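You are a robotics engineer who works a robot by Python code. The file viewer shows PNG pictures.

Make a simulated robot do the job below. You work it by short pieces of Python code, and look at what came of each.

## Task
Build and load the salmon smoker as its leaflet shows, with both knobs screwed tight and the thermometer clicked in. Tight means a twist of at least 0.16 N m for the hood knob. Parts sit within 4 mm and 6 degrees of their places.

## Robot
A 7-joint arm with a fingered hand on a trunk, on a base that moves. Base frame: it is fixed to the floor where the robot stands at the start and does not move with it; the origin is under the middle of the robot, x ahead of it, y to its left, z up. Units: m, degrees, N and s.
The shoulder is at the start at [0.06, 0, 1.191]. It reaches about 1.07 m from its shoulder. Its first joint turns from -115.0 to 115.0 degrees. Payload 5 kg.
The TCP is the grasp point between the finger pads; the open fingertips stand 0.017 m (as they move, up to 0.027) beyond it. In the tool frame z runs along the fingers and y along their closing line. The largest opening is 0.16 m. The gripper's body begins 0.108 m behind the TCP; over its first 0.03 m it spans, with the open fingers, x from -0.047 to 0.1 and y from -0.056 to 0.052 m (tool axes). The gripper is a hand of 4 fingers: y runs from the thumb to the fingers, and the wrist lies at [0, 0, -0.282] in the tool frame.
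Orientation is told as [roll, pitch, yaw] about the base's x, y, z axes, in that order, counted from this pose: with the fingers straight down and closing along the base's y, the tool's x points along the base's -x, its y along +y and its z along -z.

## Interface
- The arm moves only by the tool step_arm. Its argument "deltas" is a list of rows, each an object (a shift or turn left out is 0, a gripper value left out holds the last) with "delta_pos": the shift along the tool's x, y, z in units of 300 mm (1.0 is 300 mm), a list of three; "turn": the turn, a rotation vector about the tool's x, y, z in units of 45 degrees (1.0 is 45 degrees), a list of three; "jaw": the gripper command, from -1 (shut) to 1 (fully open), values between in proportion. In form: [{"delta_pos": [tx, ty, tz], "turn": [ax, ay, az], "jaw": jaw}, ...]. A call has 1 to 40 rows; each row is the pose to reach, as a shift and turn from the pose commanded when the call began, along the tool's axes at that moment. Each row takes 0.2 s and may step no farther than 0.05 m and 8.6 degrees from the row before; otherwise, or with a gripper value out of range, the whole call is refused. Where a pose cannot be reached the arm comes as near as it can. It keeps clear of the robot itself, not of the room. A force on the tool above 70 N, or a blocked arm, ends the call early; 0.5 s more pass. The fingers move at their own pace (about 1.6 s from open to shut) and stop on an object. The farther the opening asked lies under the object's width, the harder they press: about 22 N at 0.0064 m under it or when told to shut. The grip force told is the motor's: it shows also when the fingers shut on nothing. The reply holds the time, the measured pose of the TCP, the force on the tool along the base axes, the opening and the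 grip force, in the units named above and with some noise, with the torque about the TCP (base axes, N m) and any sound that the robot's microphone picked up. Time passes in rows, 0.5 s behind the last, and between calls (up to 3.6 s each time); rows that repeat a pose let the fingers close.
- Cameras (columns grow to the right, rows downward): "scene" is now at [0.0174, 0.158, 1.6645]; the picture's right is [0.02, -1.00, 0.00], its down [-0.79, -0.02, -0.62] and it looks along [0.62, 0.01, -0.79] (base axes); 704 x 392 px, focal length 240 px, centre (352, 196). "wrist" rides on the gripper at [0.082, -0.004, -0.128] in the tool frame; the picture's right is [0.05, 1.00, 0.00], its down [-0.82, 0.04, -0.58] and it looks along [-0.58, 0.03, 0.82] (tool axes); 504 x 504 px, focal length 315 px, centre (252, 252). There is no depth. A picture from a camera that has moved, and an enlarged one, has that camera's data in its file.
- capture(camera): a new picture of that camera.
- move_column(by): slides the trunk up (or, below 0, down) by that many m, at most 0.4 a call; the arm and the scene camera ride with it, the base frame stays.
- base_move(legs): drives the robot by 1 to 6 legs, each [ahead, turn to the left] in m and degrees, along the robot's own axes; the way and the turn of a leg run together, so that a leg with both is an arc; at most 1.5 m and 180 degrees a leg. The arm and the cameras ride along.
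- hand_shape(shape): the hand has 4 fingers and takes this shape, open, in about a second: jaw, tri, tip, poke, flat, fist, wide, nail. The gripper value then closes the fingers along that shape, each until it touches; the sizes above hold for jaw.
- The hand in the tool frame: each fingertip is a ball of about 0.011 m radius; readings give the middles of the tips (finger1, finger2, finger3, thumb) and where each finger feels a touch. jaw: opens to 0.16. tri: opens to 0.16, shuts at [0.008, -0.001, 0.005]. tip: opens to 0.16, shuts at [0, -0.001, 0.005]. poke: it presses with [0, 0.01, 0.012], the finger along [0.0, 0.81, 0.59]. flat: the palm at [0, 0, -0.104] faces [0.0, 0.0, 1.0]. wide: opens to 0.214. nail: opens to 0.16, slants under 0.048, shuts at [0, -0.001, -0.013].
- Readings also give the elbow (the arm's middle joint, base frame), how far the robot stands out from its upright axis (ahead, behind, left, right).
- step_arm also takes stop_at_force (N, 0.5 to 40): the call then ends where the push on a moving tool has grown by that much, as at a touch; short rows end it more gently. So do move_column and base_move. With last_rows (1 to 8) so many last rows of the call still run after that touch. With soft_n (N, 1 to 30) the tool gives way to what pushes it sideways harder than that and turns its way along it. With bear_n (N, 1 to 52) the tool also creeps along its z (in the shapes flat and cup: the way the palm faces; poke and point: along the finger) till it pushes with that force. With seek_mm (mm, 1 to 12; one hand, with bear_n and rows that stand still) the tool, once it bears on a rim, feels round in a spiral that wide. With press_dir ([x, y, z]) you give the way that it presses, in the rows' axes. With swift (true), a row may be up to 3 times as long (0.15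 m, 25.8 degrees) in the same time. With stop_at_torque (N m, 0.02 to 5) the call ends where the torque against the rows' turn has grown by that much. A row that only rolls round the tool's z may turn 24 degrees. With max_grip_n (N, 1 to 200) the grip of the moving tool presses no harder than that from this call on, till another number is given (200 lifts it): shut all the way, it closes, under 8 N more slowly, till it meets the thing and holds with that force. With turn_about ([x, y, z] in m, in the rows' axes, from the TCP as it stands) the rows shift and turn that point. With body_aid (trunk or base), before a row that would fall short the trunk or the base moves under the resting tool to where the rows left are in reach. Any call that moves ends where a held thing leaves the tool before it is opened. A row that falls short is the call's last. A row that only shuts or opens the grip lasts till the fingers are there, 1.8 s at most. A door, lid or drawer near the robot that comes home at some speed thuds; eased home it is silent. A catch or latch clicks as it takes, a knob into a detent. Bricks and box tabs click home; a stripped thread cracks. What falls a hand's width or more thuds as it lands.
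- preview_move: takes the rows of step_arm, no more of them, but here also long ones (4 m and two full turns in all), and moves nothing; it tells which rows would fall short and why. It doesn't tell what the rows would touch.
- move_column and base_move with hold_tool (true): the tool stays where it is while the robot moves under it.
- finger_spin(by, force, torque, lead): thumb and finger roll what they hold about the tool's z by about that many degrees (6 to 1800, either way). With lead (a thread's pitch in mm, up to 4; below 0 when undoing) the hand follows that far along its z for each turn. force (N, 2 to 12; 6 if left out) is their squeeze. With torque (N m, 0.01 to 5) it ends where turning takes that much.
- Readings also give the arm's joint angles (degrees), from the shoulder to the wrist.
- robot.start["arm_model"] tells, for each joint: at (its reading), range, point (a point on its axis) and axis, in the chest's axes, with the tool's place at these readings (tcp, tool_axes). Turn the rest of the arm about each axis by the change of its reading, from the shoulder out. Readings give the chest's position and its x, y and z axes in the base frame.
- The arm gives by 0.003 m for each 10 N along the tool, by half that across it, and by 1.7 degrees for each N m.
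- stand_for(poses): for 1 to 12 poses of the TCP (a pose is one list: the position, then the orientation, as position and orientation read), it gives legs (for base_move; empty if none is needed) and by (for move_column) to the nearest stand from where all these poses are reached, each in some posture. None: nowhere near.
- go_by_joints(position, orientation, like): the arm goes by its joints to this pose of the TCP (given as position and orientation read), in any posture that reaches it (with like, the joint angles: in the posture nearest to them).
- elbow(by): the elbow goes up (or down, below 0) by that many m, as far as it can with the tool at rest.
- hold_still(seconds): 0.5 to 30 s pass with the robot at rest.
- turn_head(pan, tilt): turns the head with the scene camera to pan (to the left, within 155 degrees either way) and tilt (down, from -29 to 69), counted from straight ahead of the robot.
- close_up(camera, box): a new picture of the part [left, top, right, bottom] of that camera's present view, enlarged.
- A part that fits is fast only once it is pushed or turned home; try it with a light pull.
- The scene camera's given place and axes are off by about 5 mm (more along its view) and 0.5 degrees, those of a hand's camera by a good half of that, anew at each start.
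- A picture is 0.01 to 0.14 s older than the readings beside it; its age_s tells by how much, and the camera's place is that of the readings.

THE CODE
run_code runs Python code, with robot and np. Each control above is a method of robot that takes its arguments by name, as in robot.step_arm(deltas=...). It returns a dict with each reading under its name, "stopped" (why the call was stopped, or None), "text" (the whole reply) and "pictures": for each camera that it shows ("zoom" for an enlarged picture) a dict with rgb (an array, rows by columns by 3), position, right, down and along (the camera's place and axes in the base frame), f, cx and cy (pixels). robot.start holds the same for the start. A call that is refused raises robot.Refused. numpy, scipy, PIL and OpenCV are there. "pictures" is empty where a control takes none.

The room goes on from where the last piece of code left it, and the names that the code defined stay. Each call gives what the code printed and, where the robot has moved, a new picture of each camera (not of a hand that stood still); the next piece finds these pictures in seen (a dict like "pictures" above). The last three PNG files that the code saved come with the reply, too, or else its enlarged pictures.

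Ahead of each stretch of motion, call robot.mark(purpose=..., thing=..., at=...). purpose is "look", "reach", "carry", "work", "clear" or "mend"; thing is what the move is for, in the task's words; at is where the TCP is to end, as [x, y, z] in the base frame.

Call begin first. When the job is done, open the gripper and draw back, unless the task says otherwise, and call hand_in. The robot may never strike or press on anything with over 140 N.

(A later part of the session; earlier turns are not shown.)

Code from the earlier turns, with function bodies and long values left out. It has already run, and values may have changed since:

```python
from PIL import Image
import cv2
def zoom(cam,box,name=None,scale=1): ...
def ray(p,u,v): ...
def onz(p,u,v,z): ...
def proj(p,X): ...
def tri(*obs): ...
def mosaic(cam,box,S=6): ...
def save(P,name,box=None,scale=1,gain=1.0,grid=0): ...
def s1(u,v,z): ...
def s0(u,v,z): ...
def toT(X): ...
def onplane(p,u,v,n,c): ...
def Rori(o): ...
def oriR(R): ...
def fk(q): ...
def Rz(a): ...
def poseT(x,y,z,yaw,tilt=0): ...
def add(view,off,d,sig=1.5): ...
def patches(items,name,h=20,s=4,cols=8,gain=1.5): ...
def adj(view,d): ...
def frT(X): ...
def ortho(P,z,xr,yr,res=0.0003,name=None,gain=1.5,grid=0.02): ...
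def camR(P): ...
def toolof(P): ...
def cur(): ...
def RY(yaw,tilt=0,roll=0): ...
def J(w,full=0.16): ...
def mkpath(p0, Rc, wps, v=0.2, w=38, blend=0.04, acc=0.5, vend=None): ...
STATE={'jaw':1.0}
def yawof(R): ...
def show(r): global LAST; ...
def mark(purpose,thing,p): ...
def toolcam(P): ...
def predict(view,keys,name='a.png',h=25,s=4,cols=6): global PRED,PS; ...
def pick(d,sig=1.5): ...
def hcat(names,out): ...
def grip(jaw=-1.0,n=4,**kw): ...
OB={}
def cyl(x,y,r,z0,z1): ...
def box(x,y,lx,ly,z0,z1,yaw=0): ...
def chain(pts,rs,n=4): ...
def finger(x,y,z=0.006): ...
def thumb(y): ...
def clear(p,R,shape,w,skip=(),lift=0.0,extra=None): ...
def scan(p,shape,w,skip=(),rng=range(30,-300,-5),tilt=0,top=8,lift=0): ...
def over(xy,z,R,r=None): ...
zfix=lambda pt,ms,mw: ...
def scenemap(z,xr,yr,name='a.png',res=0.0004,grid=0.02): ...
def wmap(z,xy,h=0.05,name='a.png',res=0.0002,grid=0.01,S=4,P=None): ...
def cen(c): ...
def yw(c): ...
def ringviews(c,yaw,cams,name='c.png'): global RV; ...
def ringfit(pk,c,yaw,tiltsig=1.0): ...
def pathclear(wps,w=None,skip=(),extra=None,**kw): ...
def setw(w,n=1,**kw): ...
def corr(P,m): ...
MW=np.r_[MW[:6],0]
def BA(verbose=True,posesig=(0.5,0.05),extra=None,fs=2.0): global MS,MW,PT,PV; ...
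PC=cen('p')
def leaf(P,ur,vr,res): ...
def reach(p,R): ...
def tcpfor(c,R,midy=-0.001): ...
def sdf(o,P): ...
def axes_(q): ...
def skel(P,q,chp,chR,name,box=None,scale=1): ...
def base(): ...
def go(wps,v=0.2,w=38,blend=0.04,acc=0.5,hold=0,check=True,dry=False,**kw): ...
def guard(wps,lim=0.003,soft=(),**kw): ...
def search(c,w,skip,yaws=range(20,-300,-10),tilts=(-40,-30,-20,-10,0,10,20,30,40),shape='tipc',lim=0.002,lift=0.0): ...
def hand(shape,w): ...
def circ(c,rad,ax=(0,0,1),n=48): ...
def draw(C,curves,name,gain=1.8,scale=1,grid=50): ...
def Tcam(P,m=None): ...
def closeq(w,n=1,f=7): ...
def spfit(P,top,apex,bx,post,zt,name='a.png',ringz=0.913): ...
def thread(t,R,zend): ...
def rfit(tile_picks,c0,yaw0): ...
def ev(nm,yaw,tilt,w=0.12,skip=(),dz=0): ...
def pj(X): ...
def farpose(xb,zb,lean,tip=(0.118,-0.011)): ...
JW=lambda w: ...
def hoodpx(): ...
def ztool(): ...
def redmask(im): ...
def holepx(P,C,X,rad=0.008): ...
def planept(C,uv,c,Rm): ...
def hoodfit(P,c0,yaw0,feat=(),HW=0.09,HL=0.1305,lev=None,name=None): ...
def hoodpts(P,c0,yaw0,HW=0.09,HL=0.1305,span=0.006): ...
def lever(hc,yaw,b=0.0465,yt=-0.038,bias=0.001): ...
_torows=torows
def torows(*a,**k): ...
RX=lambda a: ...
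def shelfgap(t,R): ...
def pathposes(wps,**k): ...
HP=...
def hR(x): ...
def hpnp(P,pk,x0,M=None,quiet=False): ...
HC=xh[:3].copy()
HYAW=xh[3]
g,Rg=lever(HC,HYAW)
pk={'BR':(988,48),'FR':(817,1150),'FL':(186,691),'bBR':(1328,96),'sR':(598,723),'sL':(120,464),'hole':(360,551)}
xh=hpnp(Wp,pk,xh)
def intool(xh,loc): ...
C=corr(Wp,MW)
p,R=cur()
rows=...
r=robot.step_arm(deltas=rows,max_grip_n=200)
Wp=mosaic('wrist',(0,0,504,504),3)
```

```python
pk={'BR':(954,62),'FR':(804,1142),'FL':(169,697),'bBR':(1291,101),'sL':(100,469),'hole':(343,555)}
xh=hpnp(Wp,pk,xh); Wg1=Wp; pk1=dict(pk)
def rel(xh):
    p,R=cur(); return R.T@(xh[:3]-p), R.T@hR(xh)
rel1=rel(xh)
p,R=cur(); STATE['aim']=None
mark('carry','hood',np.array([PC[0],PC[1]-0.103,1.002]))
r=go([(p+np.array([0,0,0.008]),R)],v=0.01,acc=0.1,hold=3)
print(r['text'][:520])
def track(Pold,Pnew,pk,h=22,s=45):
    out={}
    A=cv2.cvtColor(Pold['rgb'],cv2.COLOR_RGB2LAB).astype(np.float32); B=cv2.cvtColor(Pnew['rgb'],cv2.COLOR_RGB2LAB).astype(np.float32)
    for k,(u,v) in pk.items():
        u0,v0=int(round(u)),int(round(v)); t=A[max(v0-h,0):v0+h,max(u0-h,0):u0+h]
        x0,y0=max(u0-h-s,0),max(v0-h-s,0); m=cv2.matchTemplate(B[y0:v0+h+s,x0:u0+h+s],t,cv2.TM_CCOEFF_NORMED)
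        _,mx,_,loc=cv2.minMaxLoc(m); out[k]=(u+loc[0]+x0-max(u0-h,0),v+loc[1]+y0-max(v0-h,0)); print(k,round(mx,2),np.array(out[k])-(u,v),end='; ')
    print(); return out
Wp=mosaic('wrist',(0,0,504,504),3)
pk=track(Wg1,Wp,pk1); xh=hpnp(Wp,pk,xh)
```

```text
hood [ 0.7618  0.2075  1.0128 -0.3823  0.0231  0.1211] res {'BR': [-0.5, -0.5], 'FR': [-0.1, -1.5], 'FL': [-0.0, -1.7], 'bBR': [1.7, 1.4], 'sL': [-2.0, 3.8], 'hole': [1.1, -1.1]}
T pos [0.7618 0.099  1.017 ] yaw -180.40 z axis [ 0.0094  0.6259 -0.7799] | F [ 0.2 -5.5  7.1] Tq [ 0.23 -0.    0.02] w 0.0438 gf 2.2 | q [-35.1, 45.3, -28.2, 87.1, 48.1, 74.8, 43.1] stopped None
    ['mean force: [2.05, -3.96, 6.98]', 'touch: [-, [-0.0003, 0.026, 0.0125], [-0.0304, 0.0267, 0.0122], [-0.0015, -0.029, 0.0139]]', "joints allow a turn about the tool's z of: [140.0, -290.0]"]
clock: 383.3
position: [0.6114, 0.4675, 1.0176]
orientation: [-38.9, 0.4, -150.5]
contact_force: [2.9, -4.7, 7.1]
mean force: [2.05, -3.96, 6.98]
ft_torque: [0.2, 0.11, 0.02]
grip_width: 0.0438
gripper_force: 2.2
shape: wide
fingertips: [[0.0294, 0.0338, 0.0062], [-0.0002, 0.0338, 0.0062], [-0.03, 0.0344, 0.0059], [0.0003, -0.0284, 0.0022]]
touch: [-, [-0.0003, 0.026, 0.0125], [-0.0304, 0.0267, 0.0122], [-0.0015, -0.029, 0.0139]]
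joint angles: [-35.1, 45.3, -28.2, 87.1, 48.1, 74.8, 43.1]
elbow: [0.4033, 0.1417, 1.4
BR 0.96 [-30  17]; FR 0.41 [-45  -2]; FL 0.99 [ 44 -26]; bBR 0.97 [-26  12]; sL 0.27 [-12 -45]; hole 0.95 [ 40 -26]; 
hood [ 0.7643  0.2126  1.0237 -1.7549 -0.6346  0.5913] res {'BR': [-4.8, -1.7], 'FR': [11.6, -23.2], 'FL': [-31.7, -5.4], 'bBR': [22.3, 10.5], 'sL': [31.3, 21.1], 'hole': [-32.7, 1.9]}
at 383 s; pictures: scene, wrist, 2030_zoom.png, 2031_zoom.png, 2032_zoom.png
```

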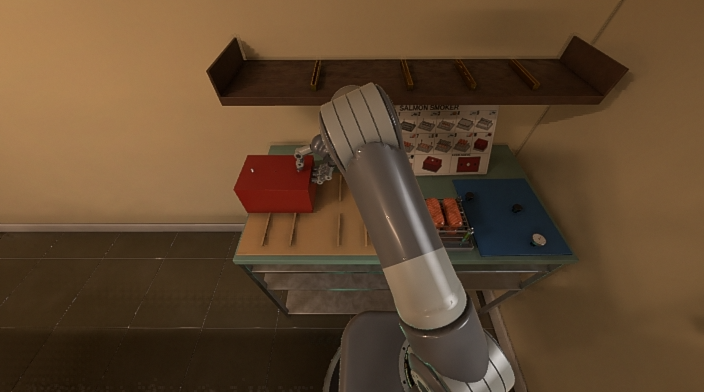

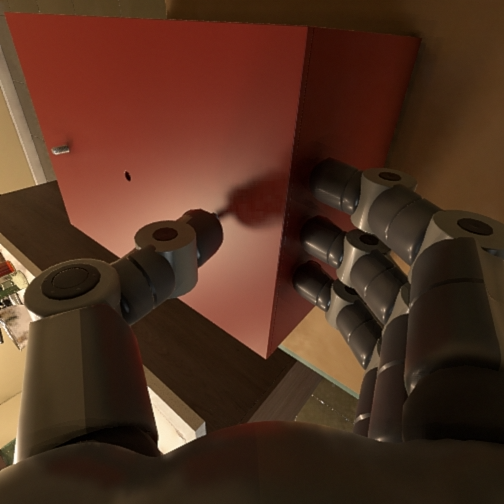

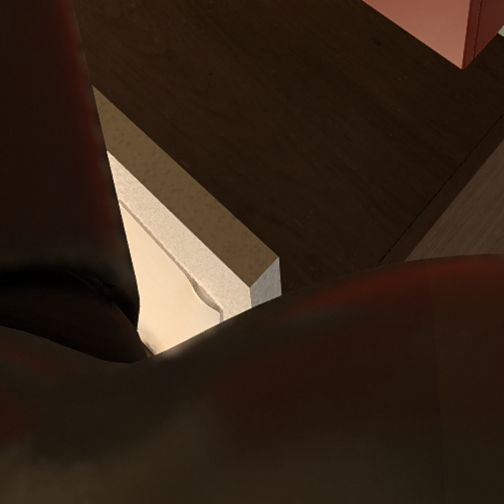

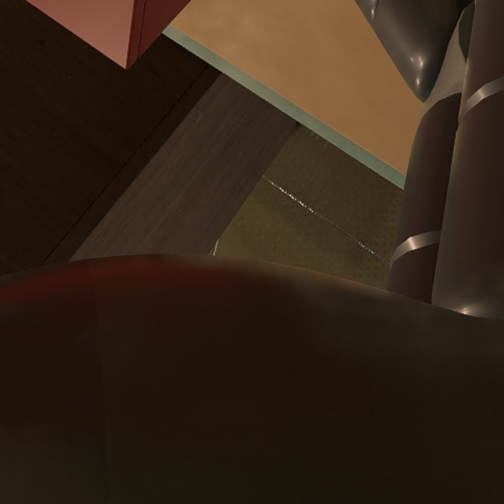

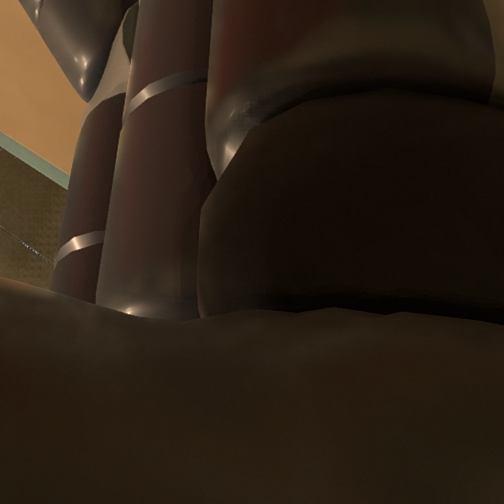

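```python
p,R=cur(); STATE['aim']=None
mark('clear','hood',p-0.04*R[:,2])
r=grip(JW(0.09),n=1)
p,R=cur()
Wp=mosaic('wrist',(0,0,504,504),3)
Image.fromarray(np.clip(Wp['rgb'][:1250]*1.6,0,255).astype(np.uint8)).save('d.png')
```

```text
T pos [0.7604 0.1005 1.0168] yaw -180.31 z axis [ 0.0088  0.6268 -0.7792] | F [ 0.4 -0.1  0.1] Tq [ 0.03 -0.03 -0.01] w 0.089 gf 0.1 | q [-35.0, 45.2, -28.1, 87.2, 48.2, 74.7, 43.1] stopped None
    ['mean force: [0.32, -0.48, 0.28]', "joints allow a turn about the tool's z of: [140.0, -290.0]"]
[[0.0308, 0.0547, 0.0072], [0.0, 0.0552, 0.0064], [-0.0295, 0.0548, 0.0056], [0.0001, -0.0573, 0.003]]
at 385 s; pictures: scene, wrist, d.png
```

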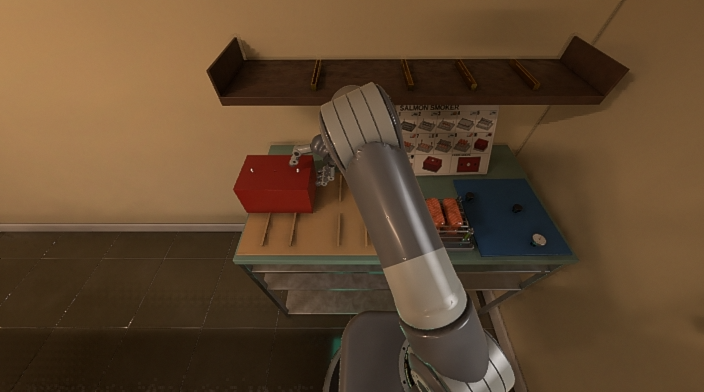

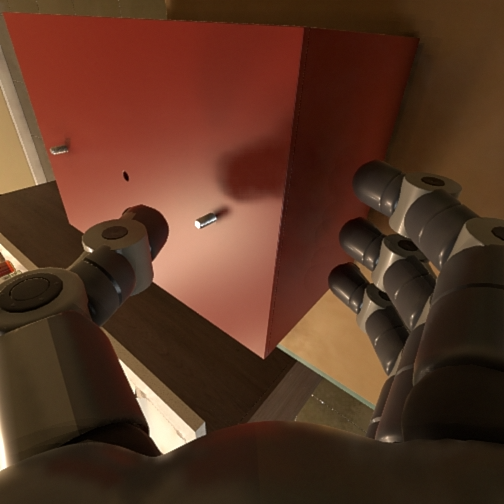

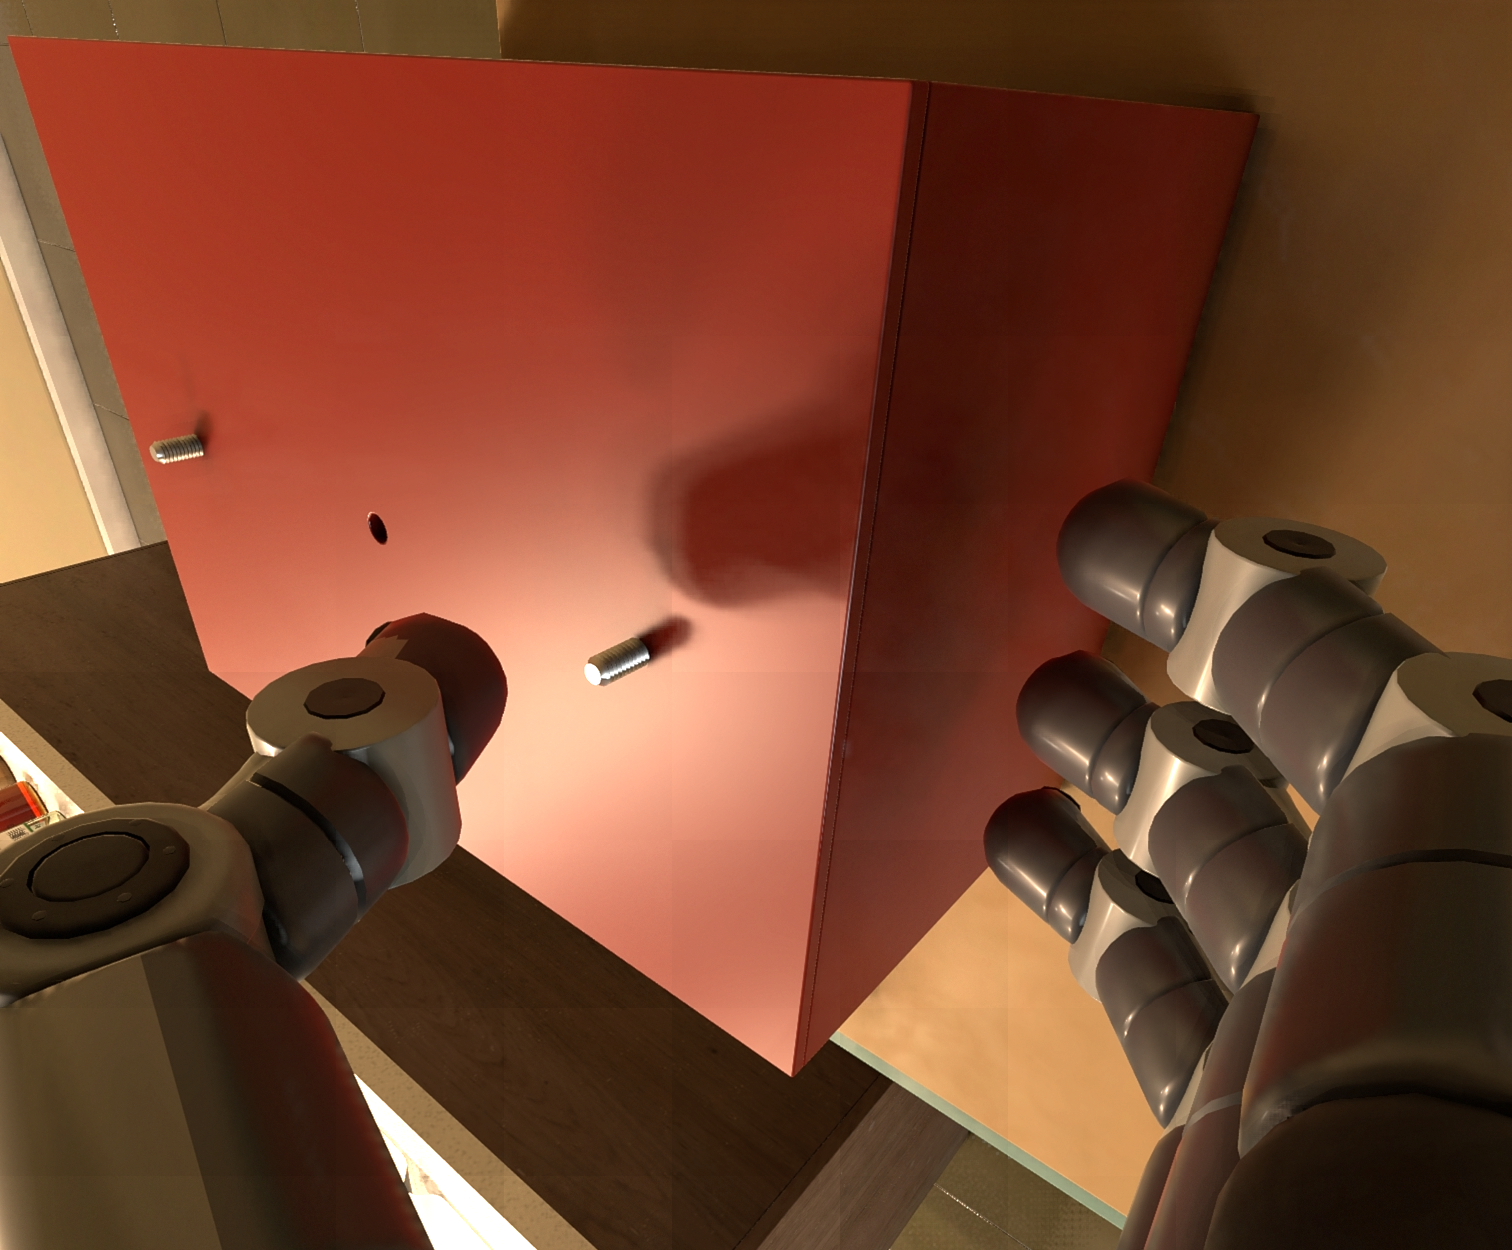

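```python
pk={'BL':(9,36),'BR':(911,81),'FR':(793,1076),'FL':(209,669),'bBR':(1258,114),'sR':(592,674),'sL':(156,451),'hole':(377,528)}
xh=hpnp(Wp,pk,[0.762,0.214,1.0136,-0.4,0,0])
HC=xh[:3].copy(); HYAW=xh[3]
OB['hood']=box(HC[0],HC[1],0.09,0.1305,0.867,HC[2],HYAW)
OB['stud1']=cyl(HC[0],HC[1]+0.085,0.003,1.01,1.0265); OB['stud2']=cyl(HC[0],HC[1]-0.085,0.003,1.01,1.0265)
def lever2(hc,yaw,th=45,uA=0.057,vA=0.0105,yf=0.038,bias=0.0005):
    Rm=Rz(yaw); e=hc+Rm@np.array([0,-0.1305,0]); A=e+Rm@np.array([0,uA,vA])
    R=RY(yaw,0,-th); t=A-R@np.array([0,yf,0.006])+R[:,2]*bias
    T0=t+R@np.array([0,0,0.004]); s=((Rm.T@(T0-e))[1]+0.0095)/np.cos(np.radians(th)); B=T0-s*R[:,1]
    print('thumb y',round(-s,4),'depth',round(hc[2]-B[2],4),'tcp',t.round(4),'wrist',(t-0.282*R[:,2]).round(3),'shelf',round(shelfgap(t,R),3))
    return t,R
g,Rg=lever2(HC,HYAW)
p,R=cur(); pre=g-0.03*Rg[:,2]+np.array([0,-0.004,0.004])
wps=[(p-0.03*R[:,2],R,JW(0.09)),(np.array([0.735,0.06,1.07]),RX(40)@RY(-135),JW(0.09)),(np.array([0.725,0.05,1.075]),RX(42)@RY(-90),JW(0.09)),(np.array([0.735,0.05,1.07]),RX(44)@RY(-45),JW(0.1)),(g+np.array([-0.005,-0.055,0.06]),Rg,JW(0.15))]
print([round(float(shelfgap(a[0],a[1])),3) for a in pathposes(wps)])
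print(pathclear(wps,skip=['plate','rack1','shelf'],blend=0.012))
off=g-HC
go(wps,v=0.12,w=42,blend=0.012,dry=True)
far=wps+[(g,Rg,0),(g+[-0.06,-0.03,0.14],Rg,0),(np.array([PC[0],PC[1],1.152])+off,Rg,0),(np.array([PC[0],PC[1],1.012])+off,Rg,0)]
p0,R0=cur()
rows=torows(p0,R0,[(a,b,c) for a,b,c in far]) if False else None
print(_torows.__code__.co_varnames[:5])
```

```text
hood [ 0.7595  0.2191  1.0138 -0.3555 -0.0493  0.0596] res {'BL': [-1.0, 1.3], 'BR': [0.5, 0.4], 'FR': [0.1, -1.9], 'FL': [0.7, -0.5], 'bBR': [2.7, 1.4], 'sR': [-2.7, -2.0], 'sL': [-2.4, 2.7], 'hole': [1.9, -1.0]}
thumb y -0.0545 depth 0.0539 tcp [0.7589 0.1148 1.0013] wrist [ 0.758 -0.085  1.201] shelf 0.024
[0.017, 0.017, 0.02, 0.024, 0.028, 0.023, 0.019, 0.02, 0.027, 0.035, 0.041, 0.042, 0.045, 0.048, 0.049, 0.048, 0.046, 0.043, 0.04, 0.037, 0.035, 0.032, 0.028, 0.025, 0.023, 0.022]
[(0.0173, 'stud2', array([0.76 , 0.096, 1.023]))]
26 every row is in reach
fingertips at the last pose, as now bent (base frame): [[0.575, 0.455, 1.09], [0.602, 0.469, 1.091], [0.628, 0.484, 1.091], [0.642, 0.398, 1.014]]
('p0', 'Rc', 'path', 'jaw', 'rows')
at 385 s; pictures: scene, wrist
```

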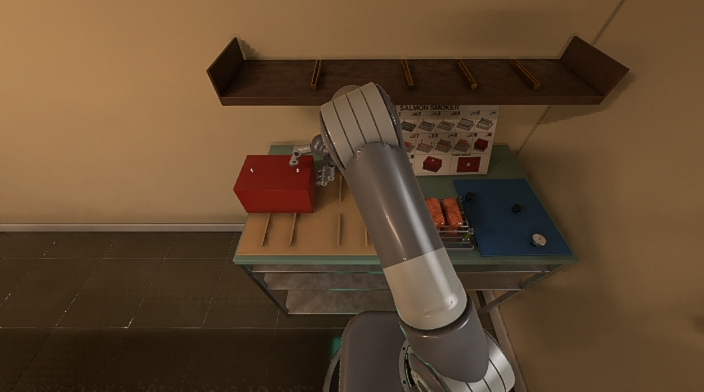

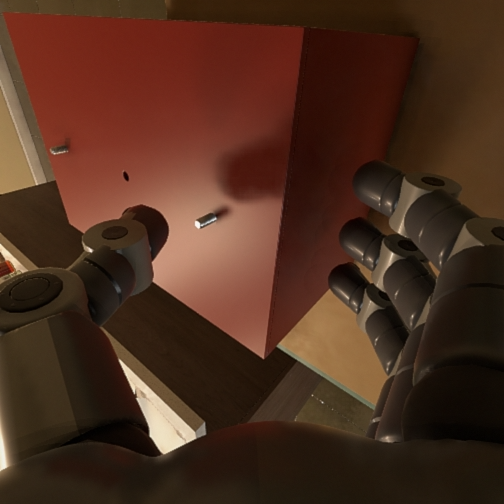

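```python
p0,R0=cur()
path=[(a,b,c) for a,b,c in far]
rows=torows(p0,R0,path,STATE['jaw'])
print(robot.preview_move(deltas=rows)['text'])
# turn left at the smoker
for ex in (15,30):
    rows=torows(p0,R0,path+[(path[-1][0],path[-1][1]@Rz(-ex),0)],STATE['jaw']); print(ex,robot.preview_move(deltas=rows)['text'][:200])
```

```text
every row is in reach
fingertips at the last pose, as now bent (base frame): [[0.705, -0.066, 1.032], [0.731, -0.051, 1.033], [0.757, -0.037, 1.033], [0.771, -0.122, 0.956]]
15 every row is in reach
fingertips at the last pose, as now bent (base frame): [[0.697, -0.078, 1.026], [0.72, -0.06, 1.032], [0.742, -0.04, 1.037], [0.783, -0.113, 0.957]]
30 every row is in reach
fingertips at the last pose, as now bent (base frame): [[0.692, -0.091, 1.017], [0.71, -0.07, 1.028], [0.727, -0.047, 1.038], [0.793, -0.103, 0.961]]
at 385 s; pictures: scene, wrist
```

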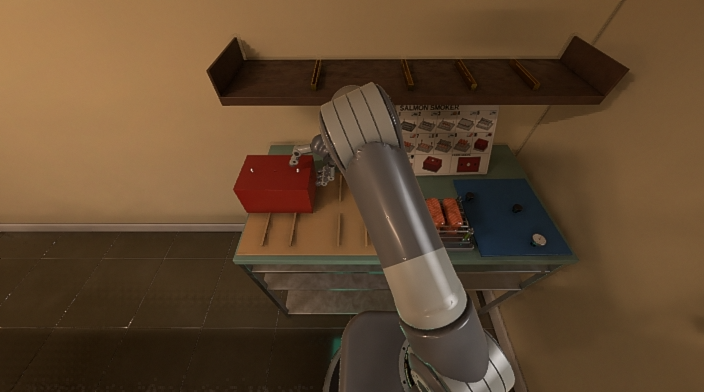

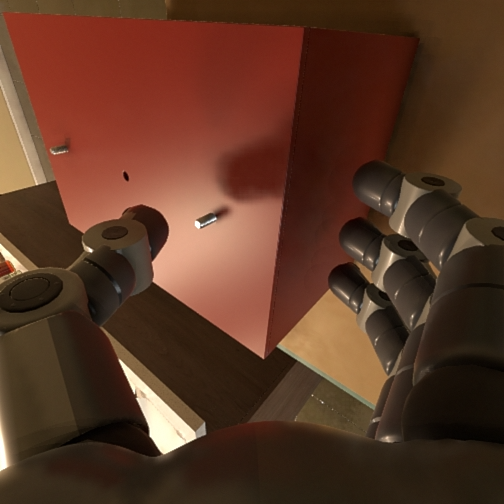

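```python
mark('mend','hood',g)
r=go(wps,v=0.12,w=42,blend=0.012)
r=robot.hand_shape(shape='tip'); STATE['shape']='tip'; STATE['jaw']=1.0; STATE['full']=0.16
w2=[(g-0.035*Rg[:,2],Rg,J(0.104)),(g-0.012*Rg[:,2],Rg,J(0.104))]
print(pathclear(w2,skip=['plate','rack1','shelf'],blend=0.012))
r=go(w2,v=0.08,blend=0.012,hold=1)
print(r['fingertips'])
Wp=mosaic('wrist',(0,0,504,504),3)
Image.fromarray(np.clip(Wp['rgb'][:1250]*1.6,0,255).astype(np.uint8)).save('d.png')
```

```text
T pos [0.755  0.0618 1.0575] yaw -0.52 z axis [ 0.0001  0.7038 -0.7104] | F [ 0.4 -0.6 -0.7] Tq [ 0.04  0.02 -0.05] w 0.1489 gf 0.1 | q [-4.2, 38.4, 8.7, 90.5, 32.0, 64.6, -129.1] stopped None
    ["joints allow a turn about the tool's z of: [360.0, -100.0]"]
[(0.0172, 'stud2', array([0.759, 0.106, 1.01 ]))]
T pos [0.7589 0.108  1.0075] yaw -0.66 z axis [ 0.0021  0.7044 -0.7098] | F [ 0.8 -0.6  0.3] Tq [-0.03 -0.01  0.  ] w 0.1039 gf 0.0 | q [-7.4, 44.4, 10.2, 88.4, 35.7, 57.7, -127.7] stopped None
    ["joints allow a turn about the tool's z of: [330.0, -100.0]"]
[[0.0302, 0.1254, -0.0152], [0.0011, 0.0621, 0.0063], [-0.0296, 0.1224, -0.0134], [-0.0001, -0.0649, 0.0042]]
at 393 s; pictures: scene, wrist, d.png
```

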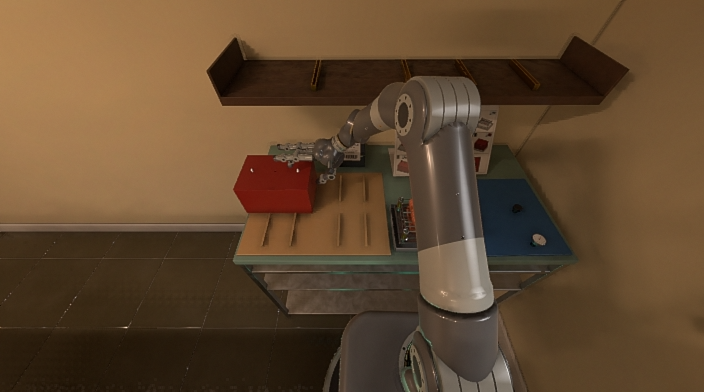

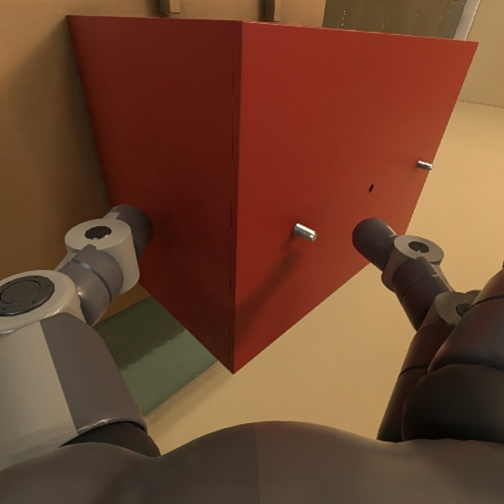

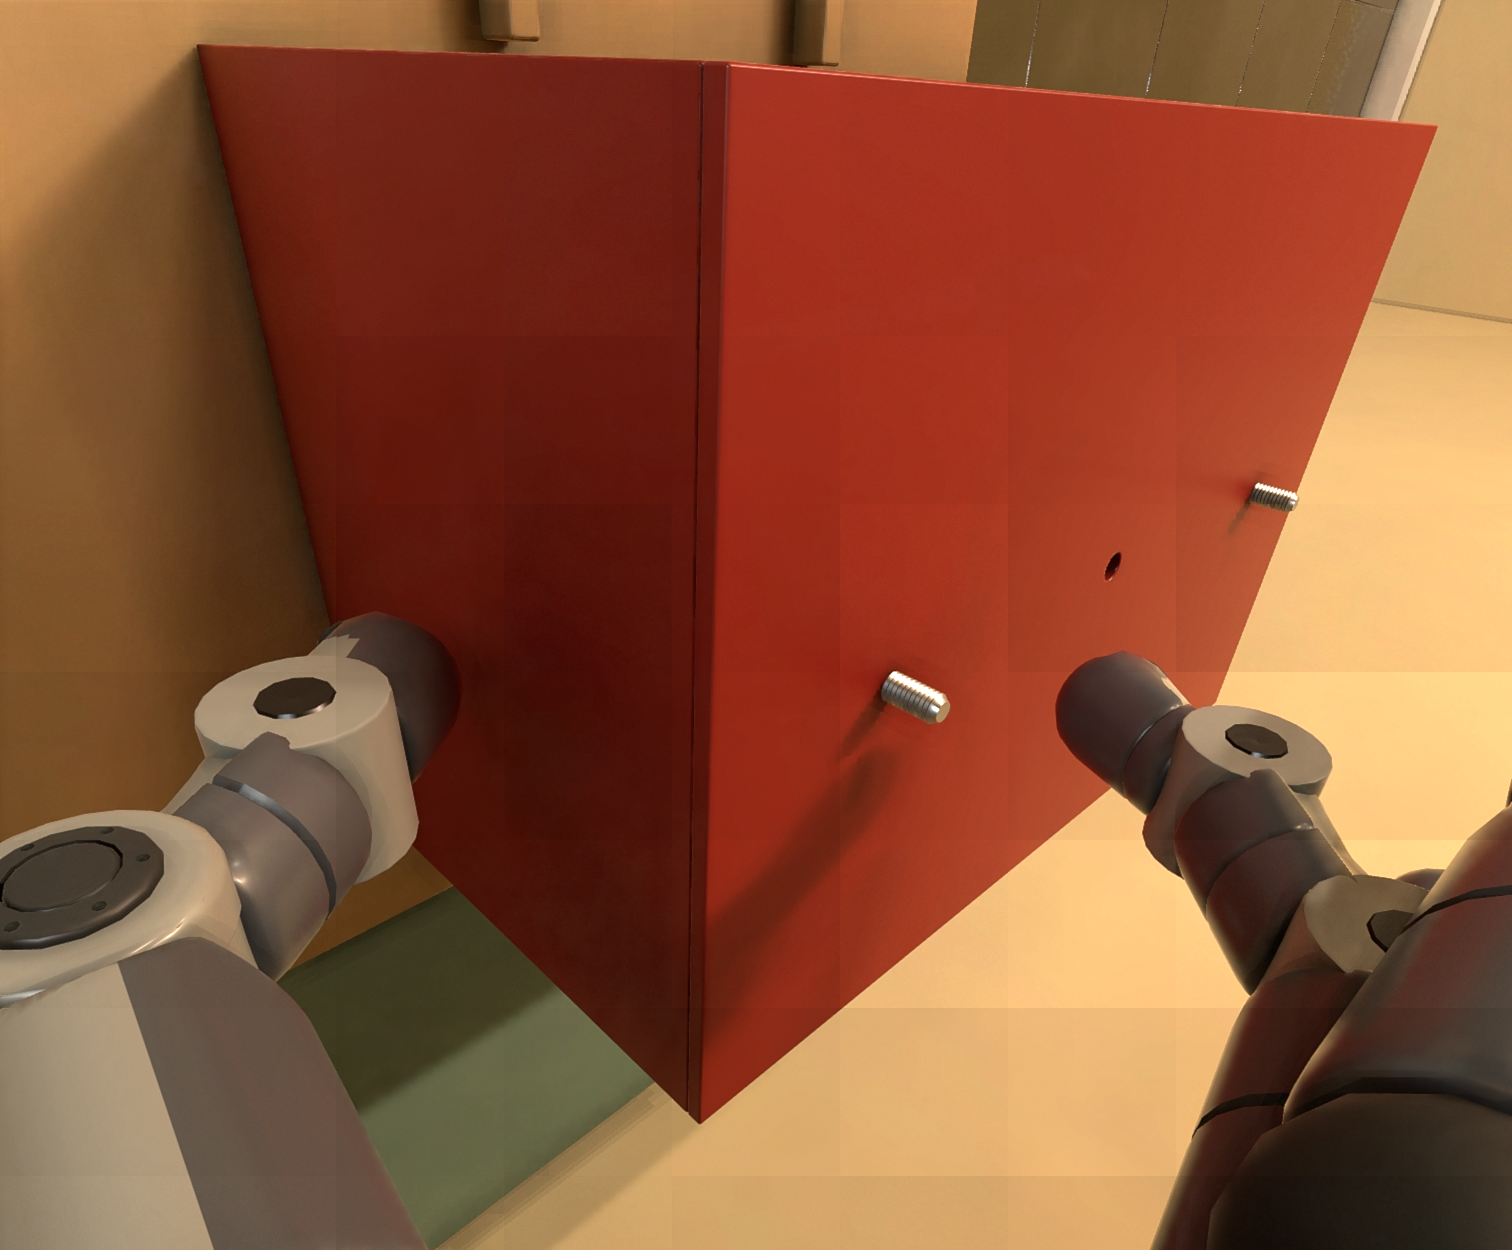

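```python
pk={'bFR':(197,45),'FR':(729,63),'FL':(1437,126),'BR':(700,1124),'hole':(1113,566),'sR':(941,711),'sL':(1297,501)}
xh=hpnp(Wp,pk,xh); Wq=Wp
HC=xh[:3].copy(); HYAW=xh[3]
g,Rg=lever2(HC,HYAW,yf=0.042)
r=go([(g,Rg,J(0.104))],v=0.03,hold=1)
Wp=mosaic('wrist',(0,0,504,504),3)
pk=track(Wq,Wp,pk,s=70); xh=hpnp(Wp,pk,xh)
print('stud tip',intool(xh,HP['sR']),'A',intool(xh,(0,-0.1305+0.057,0.0105)),'B',intool(xh,(0,-0.14,-0.054)))
Image.fromarray(np.clip(Wp['rgb'][:1250]*1.6,0,255).astype(np.uint8)).save('d.png')
```

```text
hood [ 0.7615  0.2193  1.014  -0.6346  0.1852 -0.0259] res {'bFR': [-1.8, 0.3], 'FR': [-1.5, 0.5], 'FL': [0.7, 0.6], 'BR': [-0.7, -2.3], 'hole': [-0.9, -0.6], 'sR': [5.3, -1.1], 'sL': [-0.2, 3.2]}
thumb y -0.1533 depth 0.0091 tcp [0.7615 0.1881 1.0255] wrist [0.761 0.219 1.306] shelf 0.022
PREVIEW would fall short: row 13, 14, 15, 16, 17, 18, 19, 20, 21, 22, 23, 24, 25, 26, 27, 28 (row 13: joint 7 at its end (1 is at the shoulder); short by 0.004 m and 8.0 degrees; another posture of the arm reaches the last pose; with body_aid the robot looks for a place from which the rows are in reach)
fingertips at the last pose, as now bent (base frame): [[0.652, 0.451, 1.052], [0.596, 0.489, 1.024], [0.598, 0.424, 1.049], [0.535, 0.6, 1.012]]
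Traceback (most recent call last):
  File "code169", line 5, in <module>
    r=go([(g,Rg,J(0.104))],v=0.03,hold=1)
  File "code73", line 17, in go
    if 'every row is in reach' not in pv['text']: print('PREVIEW',pv['text']);raise RuntimeError('preview')
                                                                              ^^^^^^^^^^^^^^^^^^^^^^^^^^^^^
RuntimeError: preview
at 393 s; pictures: scene, wrist
```

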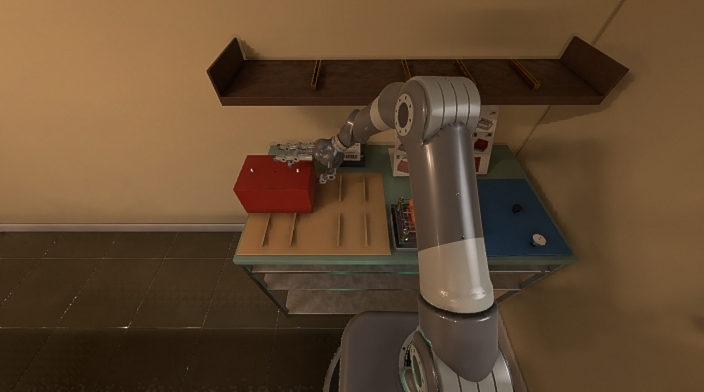

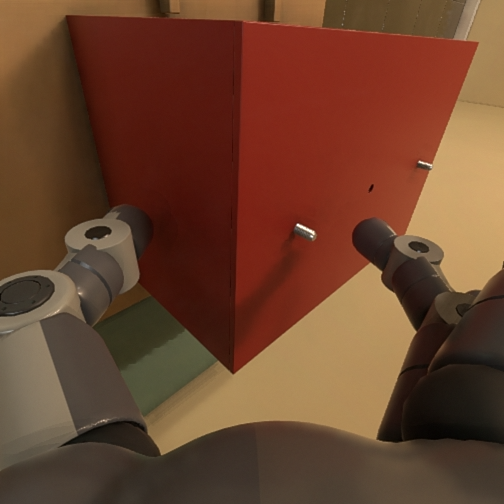

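```python
import types
used={}
for k_,f_ in list(globals().items()):
    if isinstance(f_,types.FunctionType) and f_.__code__.co_filename.startswith('code'):
        for n_ in f_.__code__.co_names:
            if n_ in globals() and not isinstance(globals()[n_],(types.FunctionType,types.ModuleType)): used.setdefault(n_,[]).append(k_)
for n_,v_ in used.items(): print(n_,v_[:6])
R0=np.diag([-1.,1.,-1.])
print(RY(0),RY(-90,0,10),RY(0,20))
print(lever2(HC,HYAW,yf=0.042))
```

```text
robot ['zoom', 'mosaic', 'cur', 'go', 'mark', 'grip']
S0 ['s1', 's0']
RT ['toT', 'poseT', 'frT', 'cur']
Rot ['Rori', 'oriR', 'fk', 'Rz', 'poseT', 'corr']
R0 ['Rori', 'oriR', 'fk', 'poseT', 'RY']
T ['oriR', 'corr', 'BA', 'frT', 'camR', 'toolof']
AP ['fk']
AX ['fk', 'axes_']
q0 ['fk', 'axes_']
AM ['fk']
items ['add', 'adj', 'pick', 'clear', 'pathclear', 'track']
OBS ['add', 'adj', 'BA', 'pick']
MS ['BA', 'predict', 'scenemap', 'skel']
MW ['BA', 'toolcam', 'predict', 'wmap', 'Tcam', 'spfit']
PT ['BA', 'predict', 'cen', 'yw', 'ringfit']
x ['BA', 'ringfit', 'spfit', 'rfit', 'hoodfit', 'hpnp']
PV ['BA']
CM_R ['toolof']
CM_p ['toolof']
STATE ['mkpath', 'go', 'grip', 'pathclear', 'setw', 'base']
Slerp ['mkpath', 'base']
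LAST ['show', 'over']
V ['predict']
PRED ['predict', 'pick']
PS ['predict', 'pick']
OB ['clear']
RV ['ringviews', 'ringfit', 'rfit']
LOC ['ringviews', 'ringfit', 'rfit']
SAL ['ev']
O ['leaf']
eu ['leaf']
SH ['reach']
POST ['rfit']
Cs ['pj']
HY ['farpose']
[[-1.  0.  0.]
 [ 0.  1.  0.]
 [ 0.  0. -1.]] [[-0.      0.9848 -0.1736]
 [ 1.      0.     -0.    ]
 [ 0.     -0.1736 -0.9848]] [[-0.9397  0.     -0.342 ]
 [ 0.      1.      0.    ]
 [ 0.342   0.     -0.9397]]
thumb y -0.0505 depth 0.0539 tcp [0.7603 0.1122 0.9987] wrist [ 0.758 -0.087  1.198] shelf 0.025
(array([0.7603, 0.1122, 0.9987]), array([[-0.9999,  0.0078,  0.0078],
       [ 0.0111,  0.7071,  0.7071],
       [ 0.    ,  0.7071, -0.7071]]))
at 393 s; pictures: none, as the robot has not moved
```

```python
g,Rg=lever2(HC,HYAW,yf=0.042)
assert np.linalg.norm(g-cur()[0])<0.02
r=go([(g,Rg,J(0.104))],v=0.03,hold=1)
Wp=mosaic('wrist',(0,0,504,504),3)
pk=track(Wq,Wp,pk,s=70); xh=hpnp(Wp,pk,xh)
print('stud tip',intool(xh,HP['sR']),'A',intool(xh,(0,-0.1305+0.057,0.0105)),'B',intool(xh,(0,-0.14,-0.054)))
print(r['fingertips'])
Image.fromarray(np.clip(Wp['rgb'][:1250]*1.6,0,255).astype(np.uint8)).save('d.png')
```

```text
thumb y -0.0505 depth 0.0539 tcp [0.7603 0.1122 0.9987] wrist [ 0.758 -0.087  1.198] shelf 0.025
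T pos [0.7613 0.1134 0.9982] yaw -0.69 z axis [ 0.0139  0.7027 -0.7113] | F [0.  0.  0.5] Tq [ 0.02 -0.    0.01] w 0.1039 gf 0.0 | q [-7.7, 45.3, 10.6, 88.5, 37.0, 55.7, -127.9] stopped None
    ["joints allow a turn about the tool's z of: [330.0, -110.0]"]
bFR 0.99 [-22 -20]; FR 0.98 [ 24 -22]; FL 0.99 [ 43 -15]; BR 0.97 [11 39]; hole 0.98 [29  9]; sR 0.96 [27 26]; sL 0.91 [31  3]; 
hood [ 0.762   0.2189  1.0139 -0.6594  0.0542 -0.0907] res {'bFR': [-2.0, 0.6], 'FR': [-1.2, 0.4], 'FL': [0.6, 0.5], 'BR': [-1.1, -2.3], 'hole': [-1.6, -0.4], 'sR': [5.5, -1.4], 'sL': [0.4, 3.3]}
stud tip [ 0.0005  0.0344 -0.0057] A [0.0005 0.0411 0.0039] B [ 0.0004 -0.0516  0.0032]
[[0.0302, 0.1254, -0.0152], [0.0011, 0.0621, 0.0063], [-0.0302, 0.1223, -0.0133], [-0.0004, -0.0639, 0.0035]]
at 395 s; pictures: scene, wrist, d.png
```

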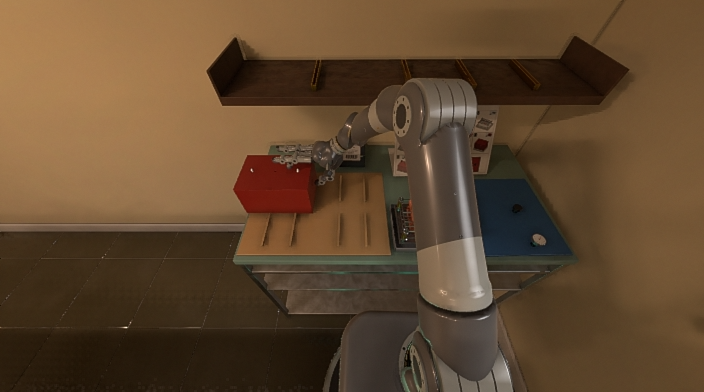

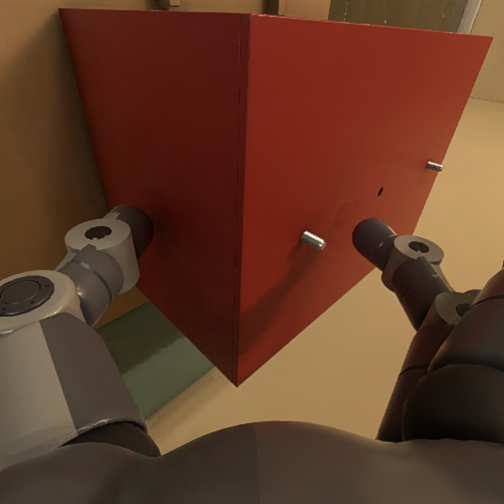

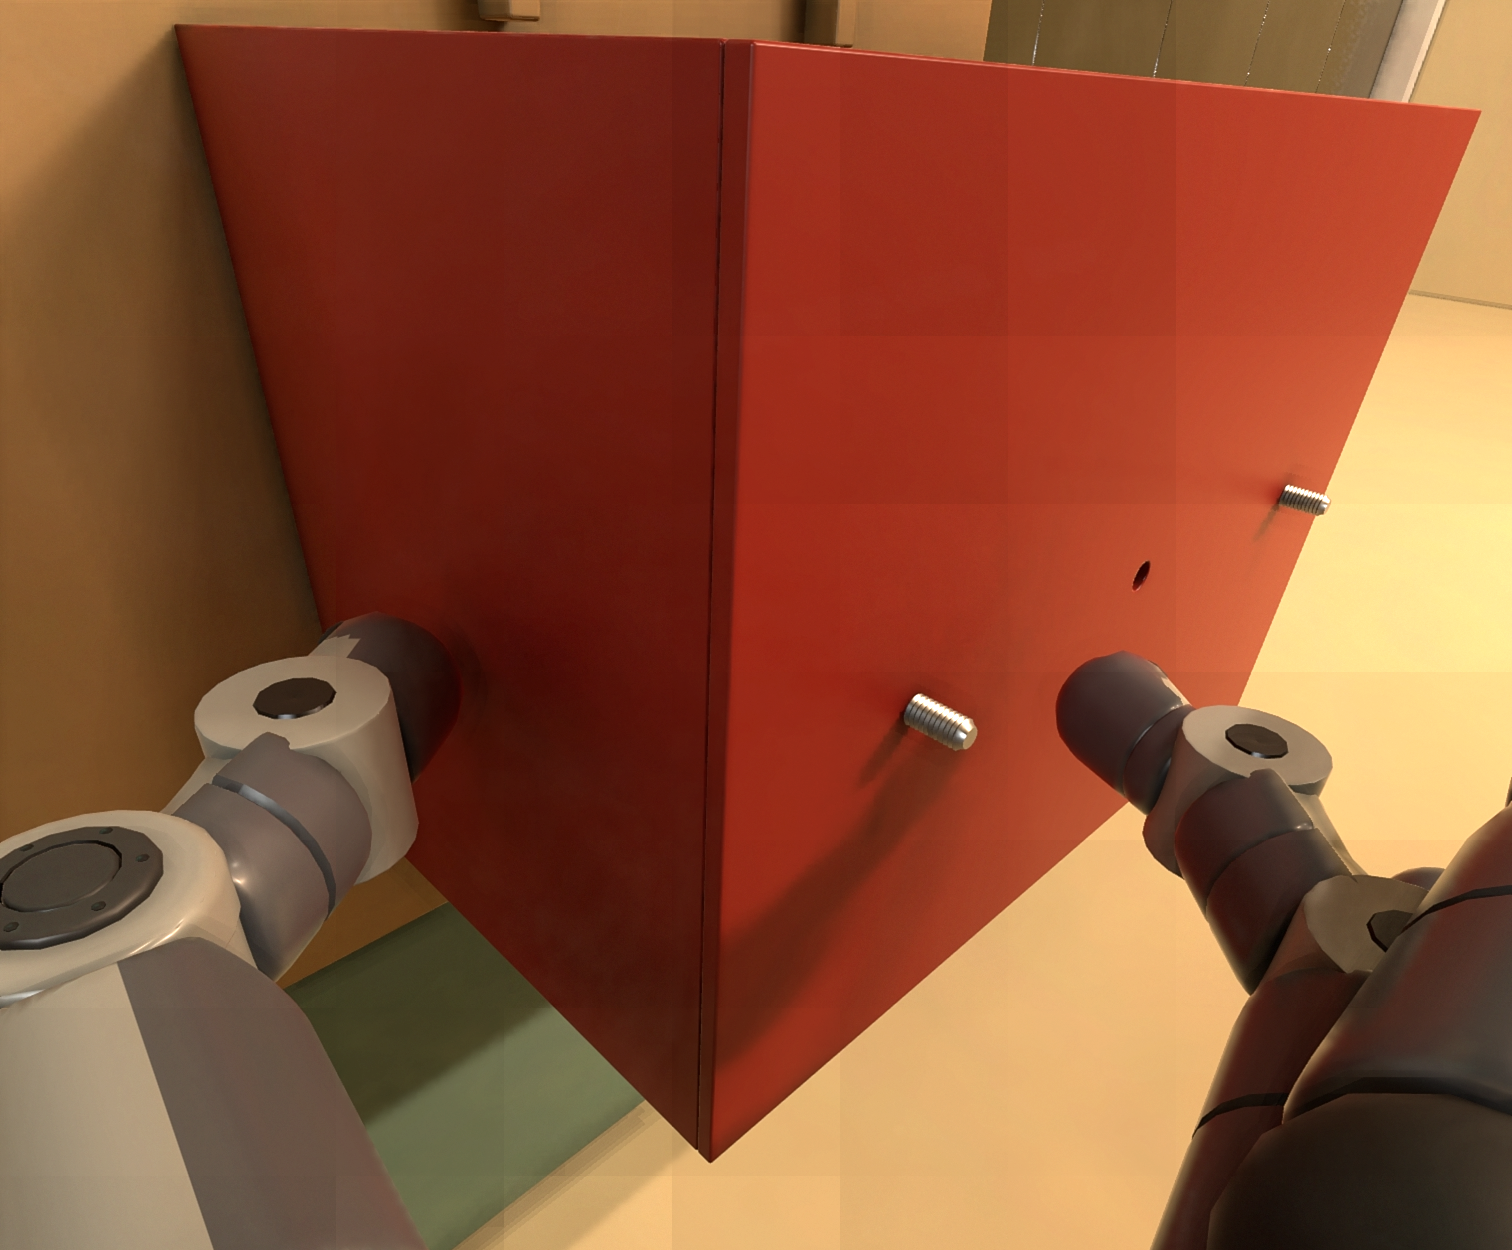

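```python
Wq=Wp; pkq=dict(pk)
r=grip(J(0.05),n=6,max_grip_n=200)
print(r['text'][:560])
Wp=mosaic('wrist',(0,0,504,504),3)
pk=track(Wq,Wp,{k:v for k,v in pkq.items() if k!='sR'},s=70); xh=hpnp(Wp,pk,xh)
def contacts(r,xh):
    p,R=cur(); o=[]
    for nm,t,c in zip(('f1','f2','f3','th'),r['touch'],r['fingertips']):
        if t is None or isinstance(t,str): continue
        f=lambda v: (hR(xh).T@(p+R@np.array(v)-xh[:3])+[0,0.1305,0])*1000
        print(nm,'touch x,u,v',f(t).round(1),'centre',f(c).round(1))
print(r['touch']); contacts(r,xh)
Image.fromarray(np.clip(Wp['rgb'][:1250]*1.6,0,255).astype(np.uint8)).save('d.png')
```

```text
T pos [0.7619 0.1112 0.9995] yaw -0.73 z axis [ 0.014   0.6939 -0.7199] | F [ 0.4 -0.1  3.2] Tq [-0.46  0.05 -0.01] w 0.0633 gf 21.8 | q [-8.3, 45.0, 10.0, 88.3, 36.3, 55.7, -126.9] stopped None
    ['mean force: [0.31, 0.03, 1.68]', 'touch: [-, [0.0012, 0.0365, 0.0073], -, [0.0002, -0.0395, 0.0098]]', "joints allow a turn about the tool's z of: [330.0, -110.0]"]
[[0.0299, 0.0978, 0.0047], [0.0, 0.0399, 0.0061], [-0.0299, 0.0962, 0.0048], [0.0004, -0.0469, 0.0032]]
clock: 396.9
position: [0.6028, 0.4774, 0.9979]
orientation: [43.8, -0.2, 29.2]
contact_force: [0.4, 0.1, 3.2]
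mean force: [0.31, 0.03, 1.68]
ft_torque: [-0.42, -0.19, -0.01]
grip_width: 0.0633
gripper_force: 21.8
shape: tip
fingertips: [[0.0299, 0.0978, 0.0047], [0.0, 0.0399, 0.0061], [-0.0299, 0.0962, 0.0048], [0.0004, -0.0469, 0.0032]]
touch: [-, [0.0012, 0.0365, 0.0073], -, [0.0002, -0.0395, 0.0098]]
joint angles: [-8.3, 45.0, 10.0, 88.3, 36.3, 55.7, -126.9]
elbow: [0.4889, 0.0669, 1.4356]
joints allow a turn about the tool's z of: [330.0, -110.0]
tr
bFR 1.0 [18  0]; FR 0.99 [ 2 -1]; FL 0.89 [10  0]; BR 0.99 [ 1 -8]; hole 0.99 [ 6 -1]; sL 0.87 [10  0]; 
hood [ 0.7625  0.2184  1.0145 -0.6896  0.0579 -0.1678] res {'bFR': [-2.2, 2.0], 'FR': [0.7, -0.7], 'FL': [2.2, 0.1], 'BR': [0.9, -2.2], 'hole': [-1.3, -1.0], 'sL': [-0.8, 3.2]}
[None, [0.0012, 0.0365, 0.0073], None, [0.0002, -0.0395, 0.0098]]
f2 touch x,u,v [-0.4 54.7  5.1] centre [ 0.8 56.3  8.3]
th touch x,u,v [  0.4   1.6 -49.4] centre [  0.1  -8.3 -49.8]
at 397 s; pictures: scene, wrist, d.png
```

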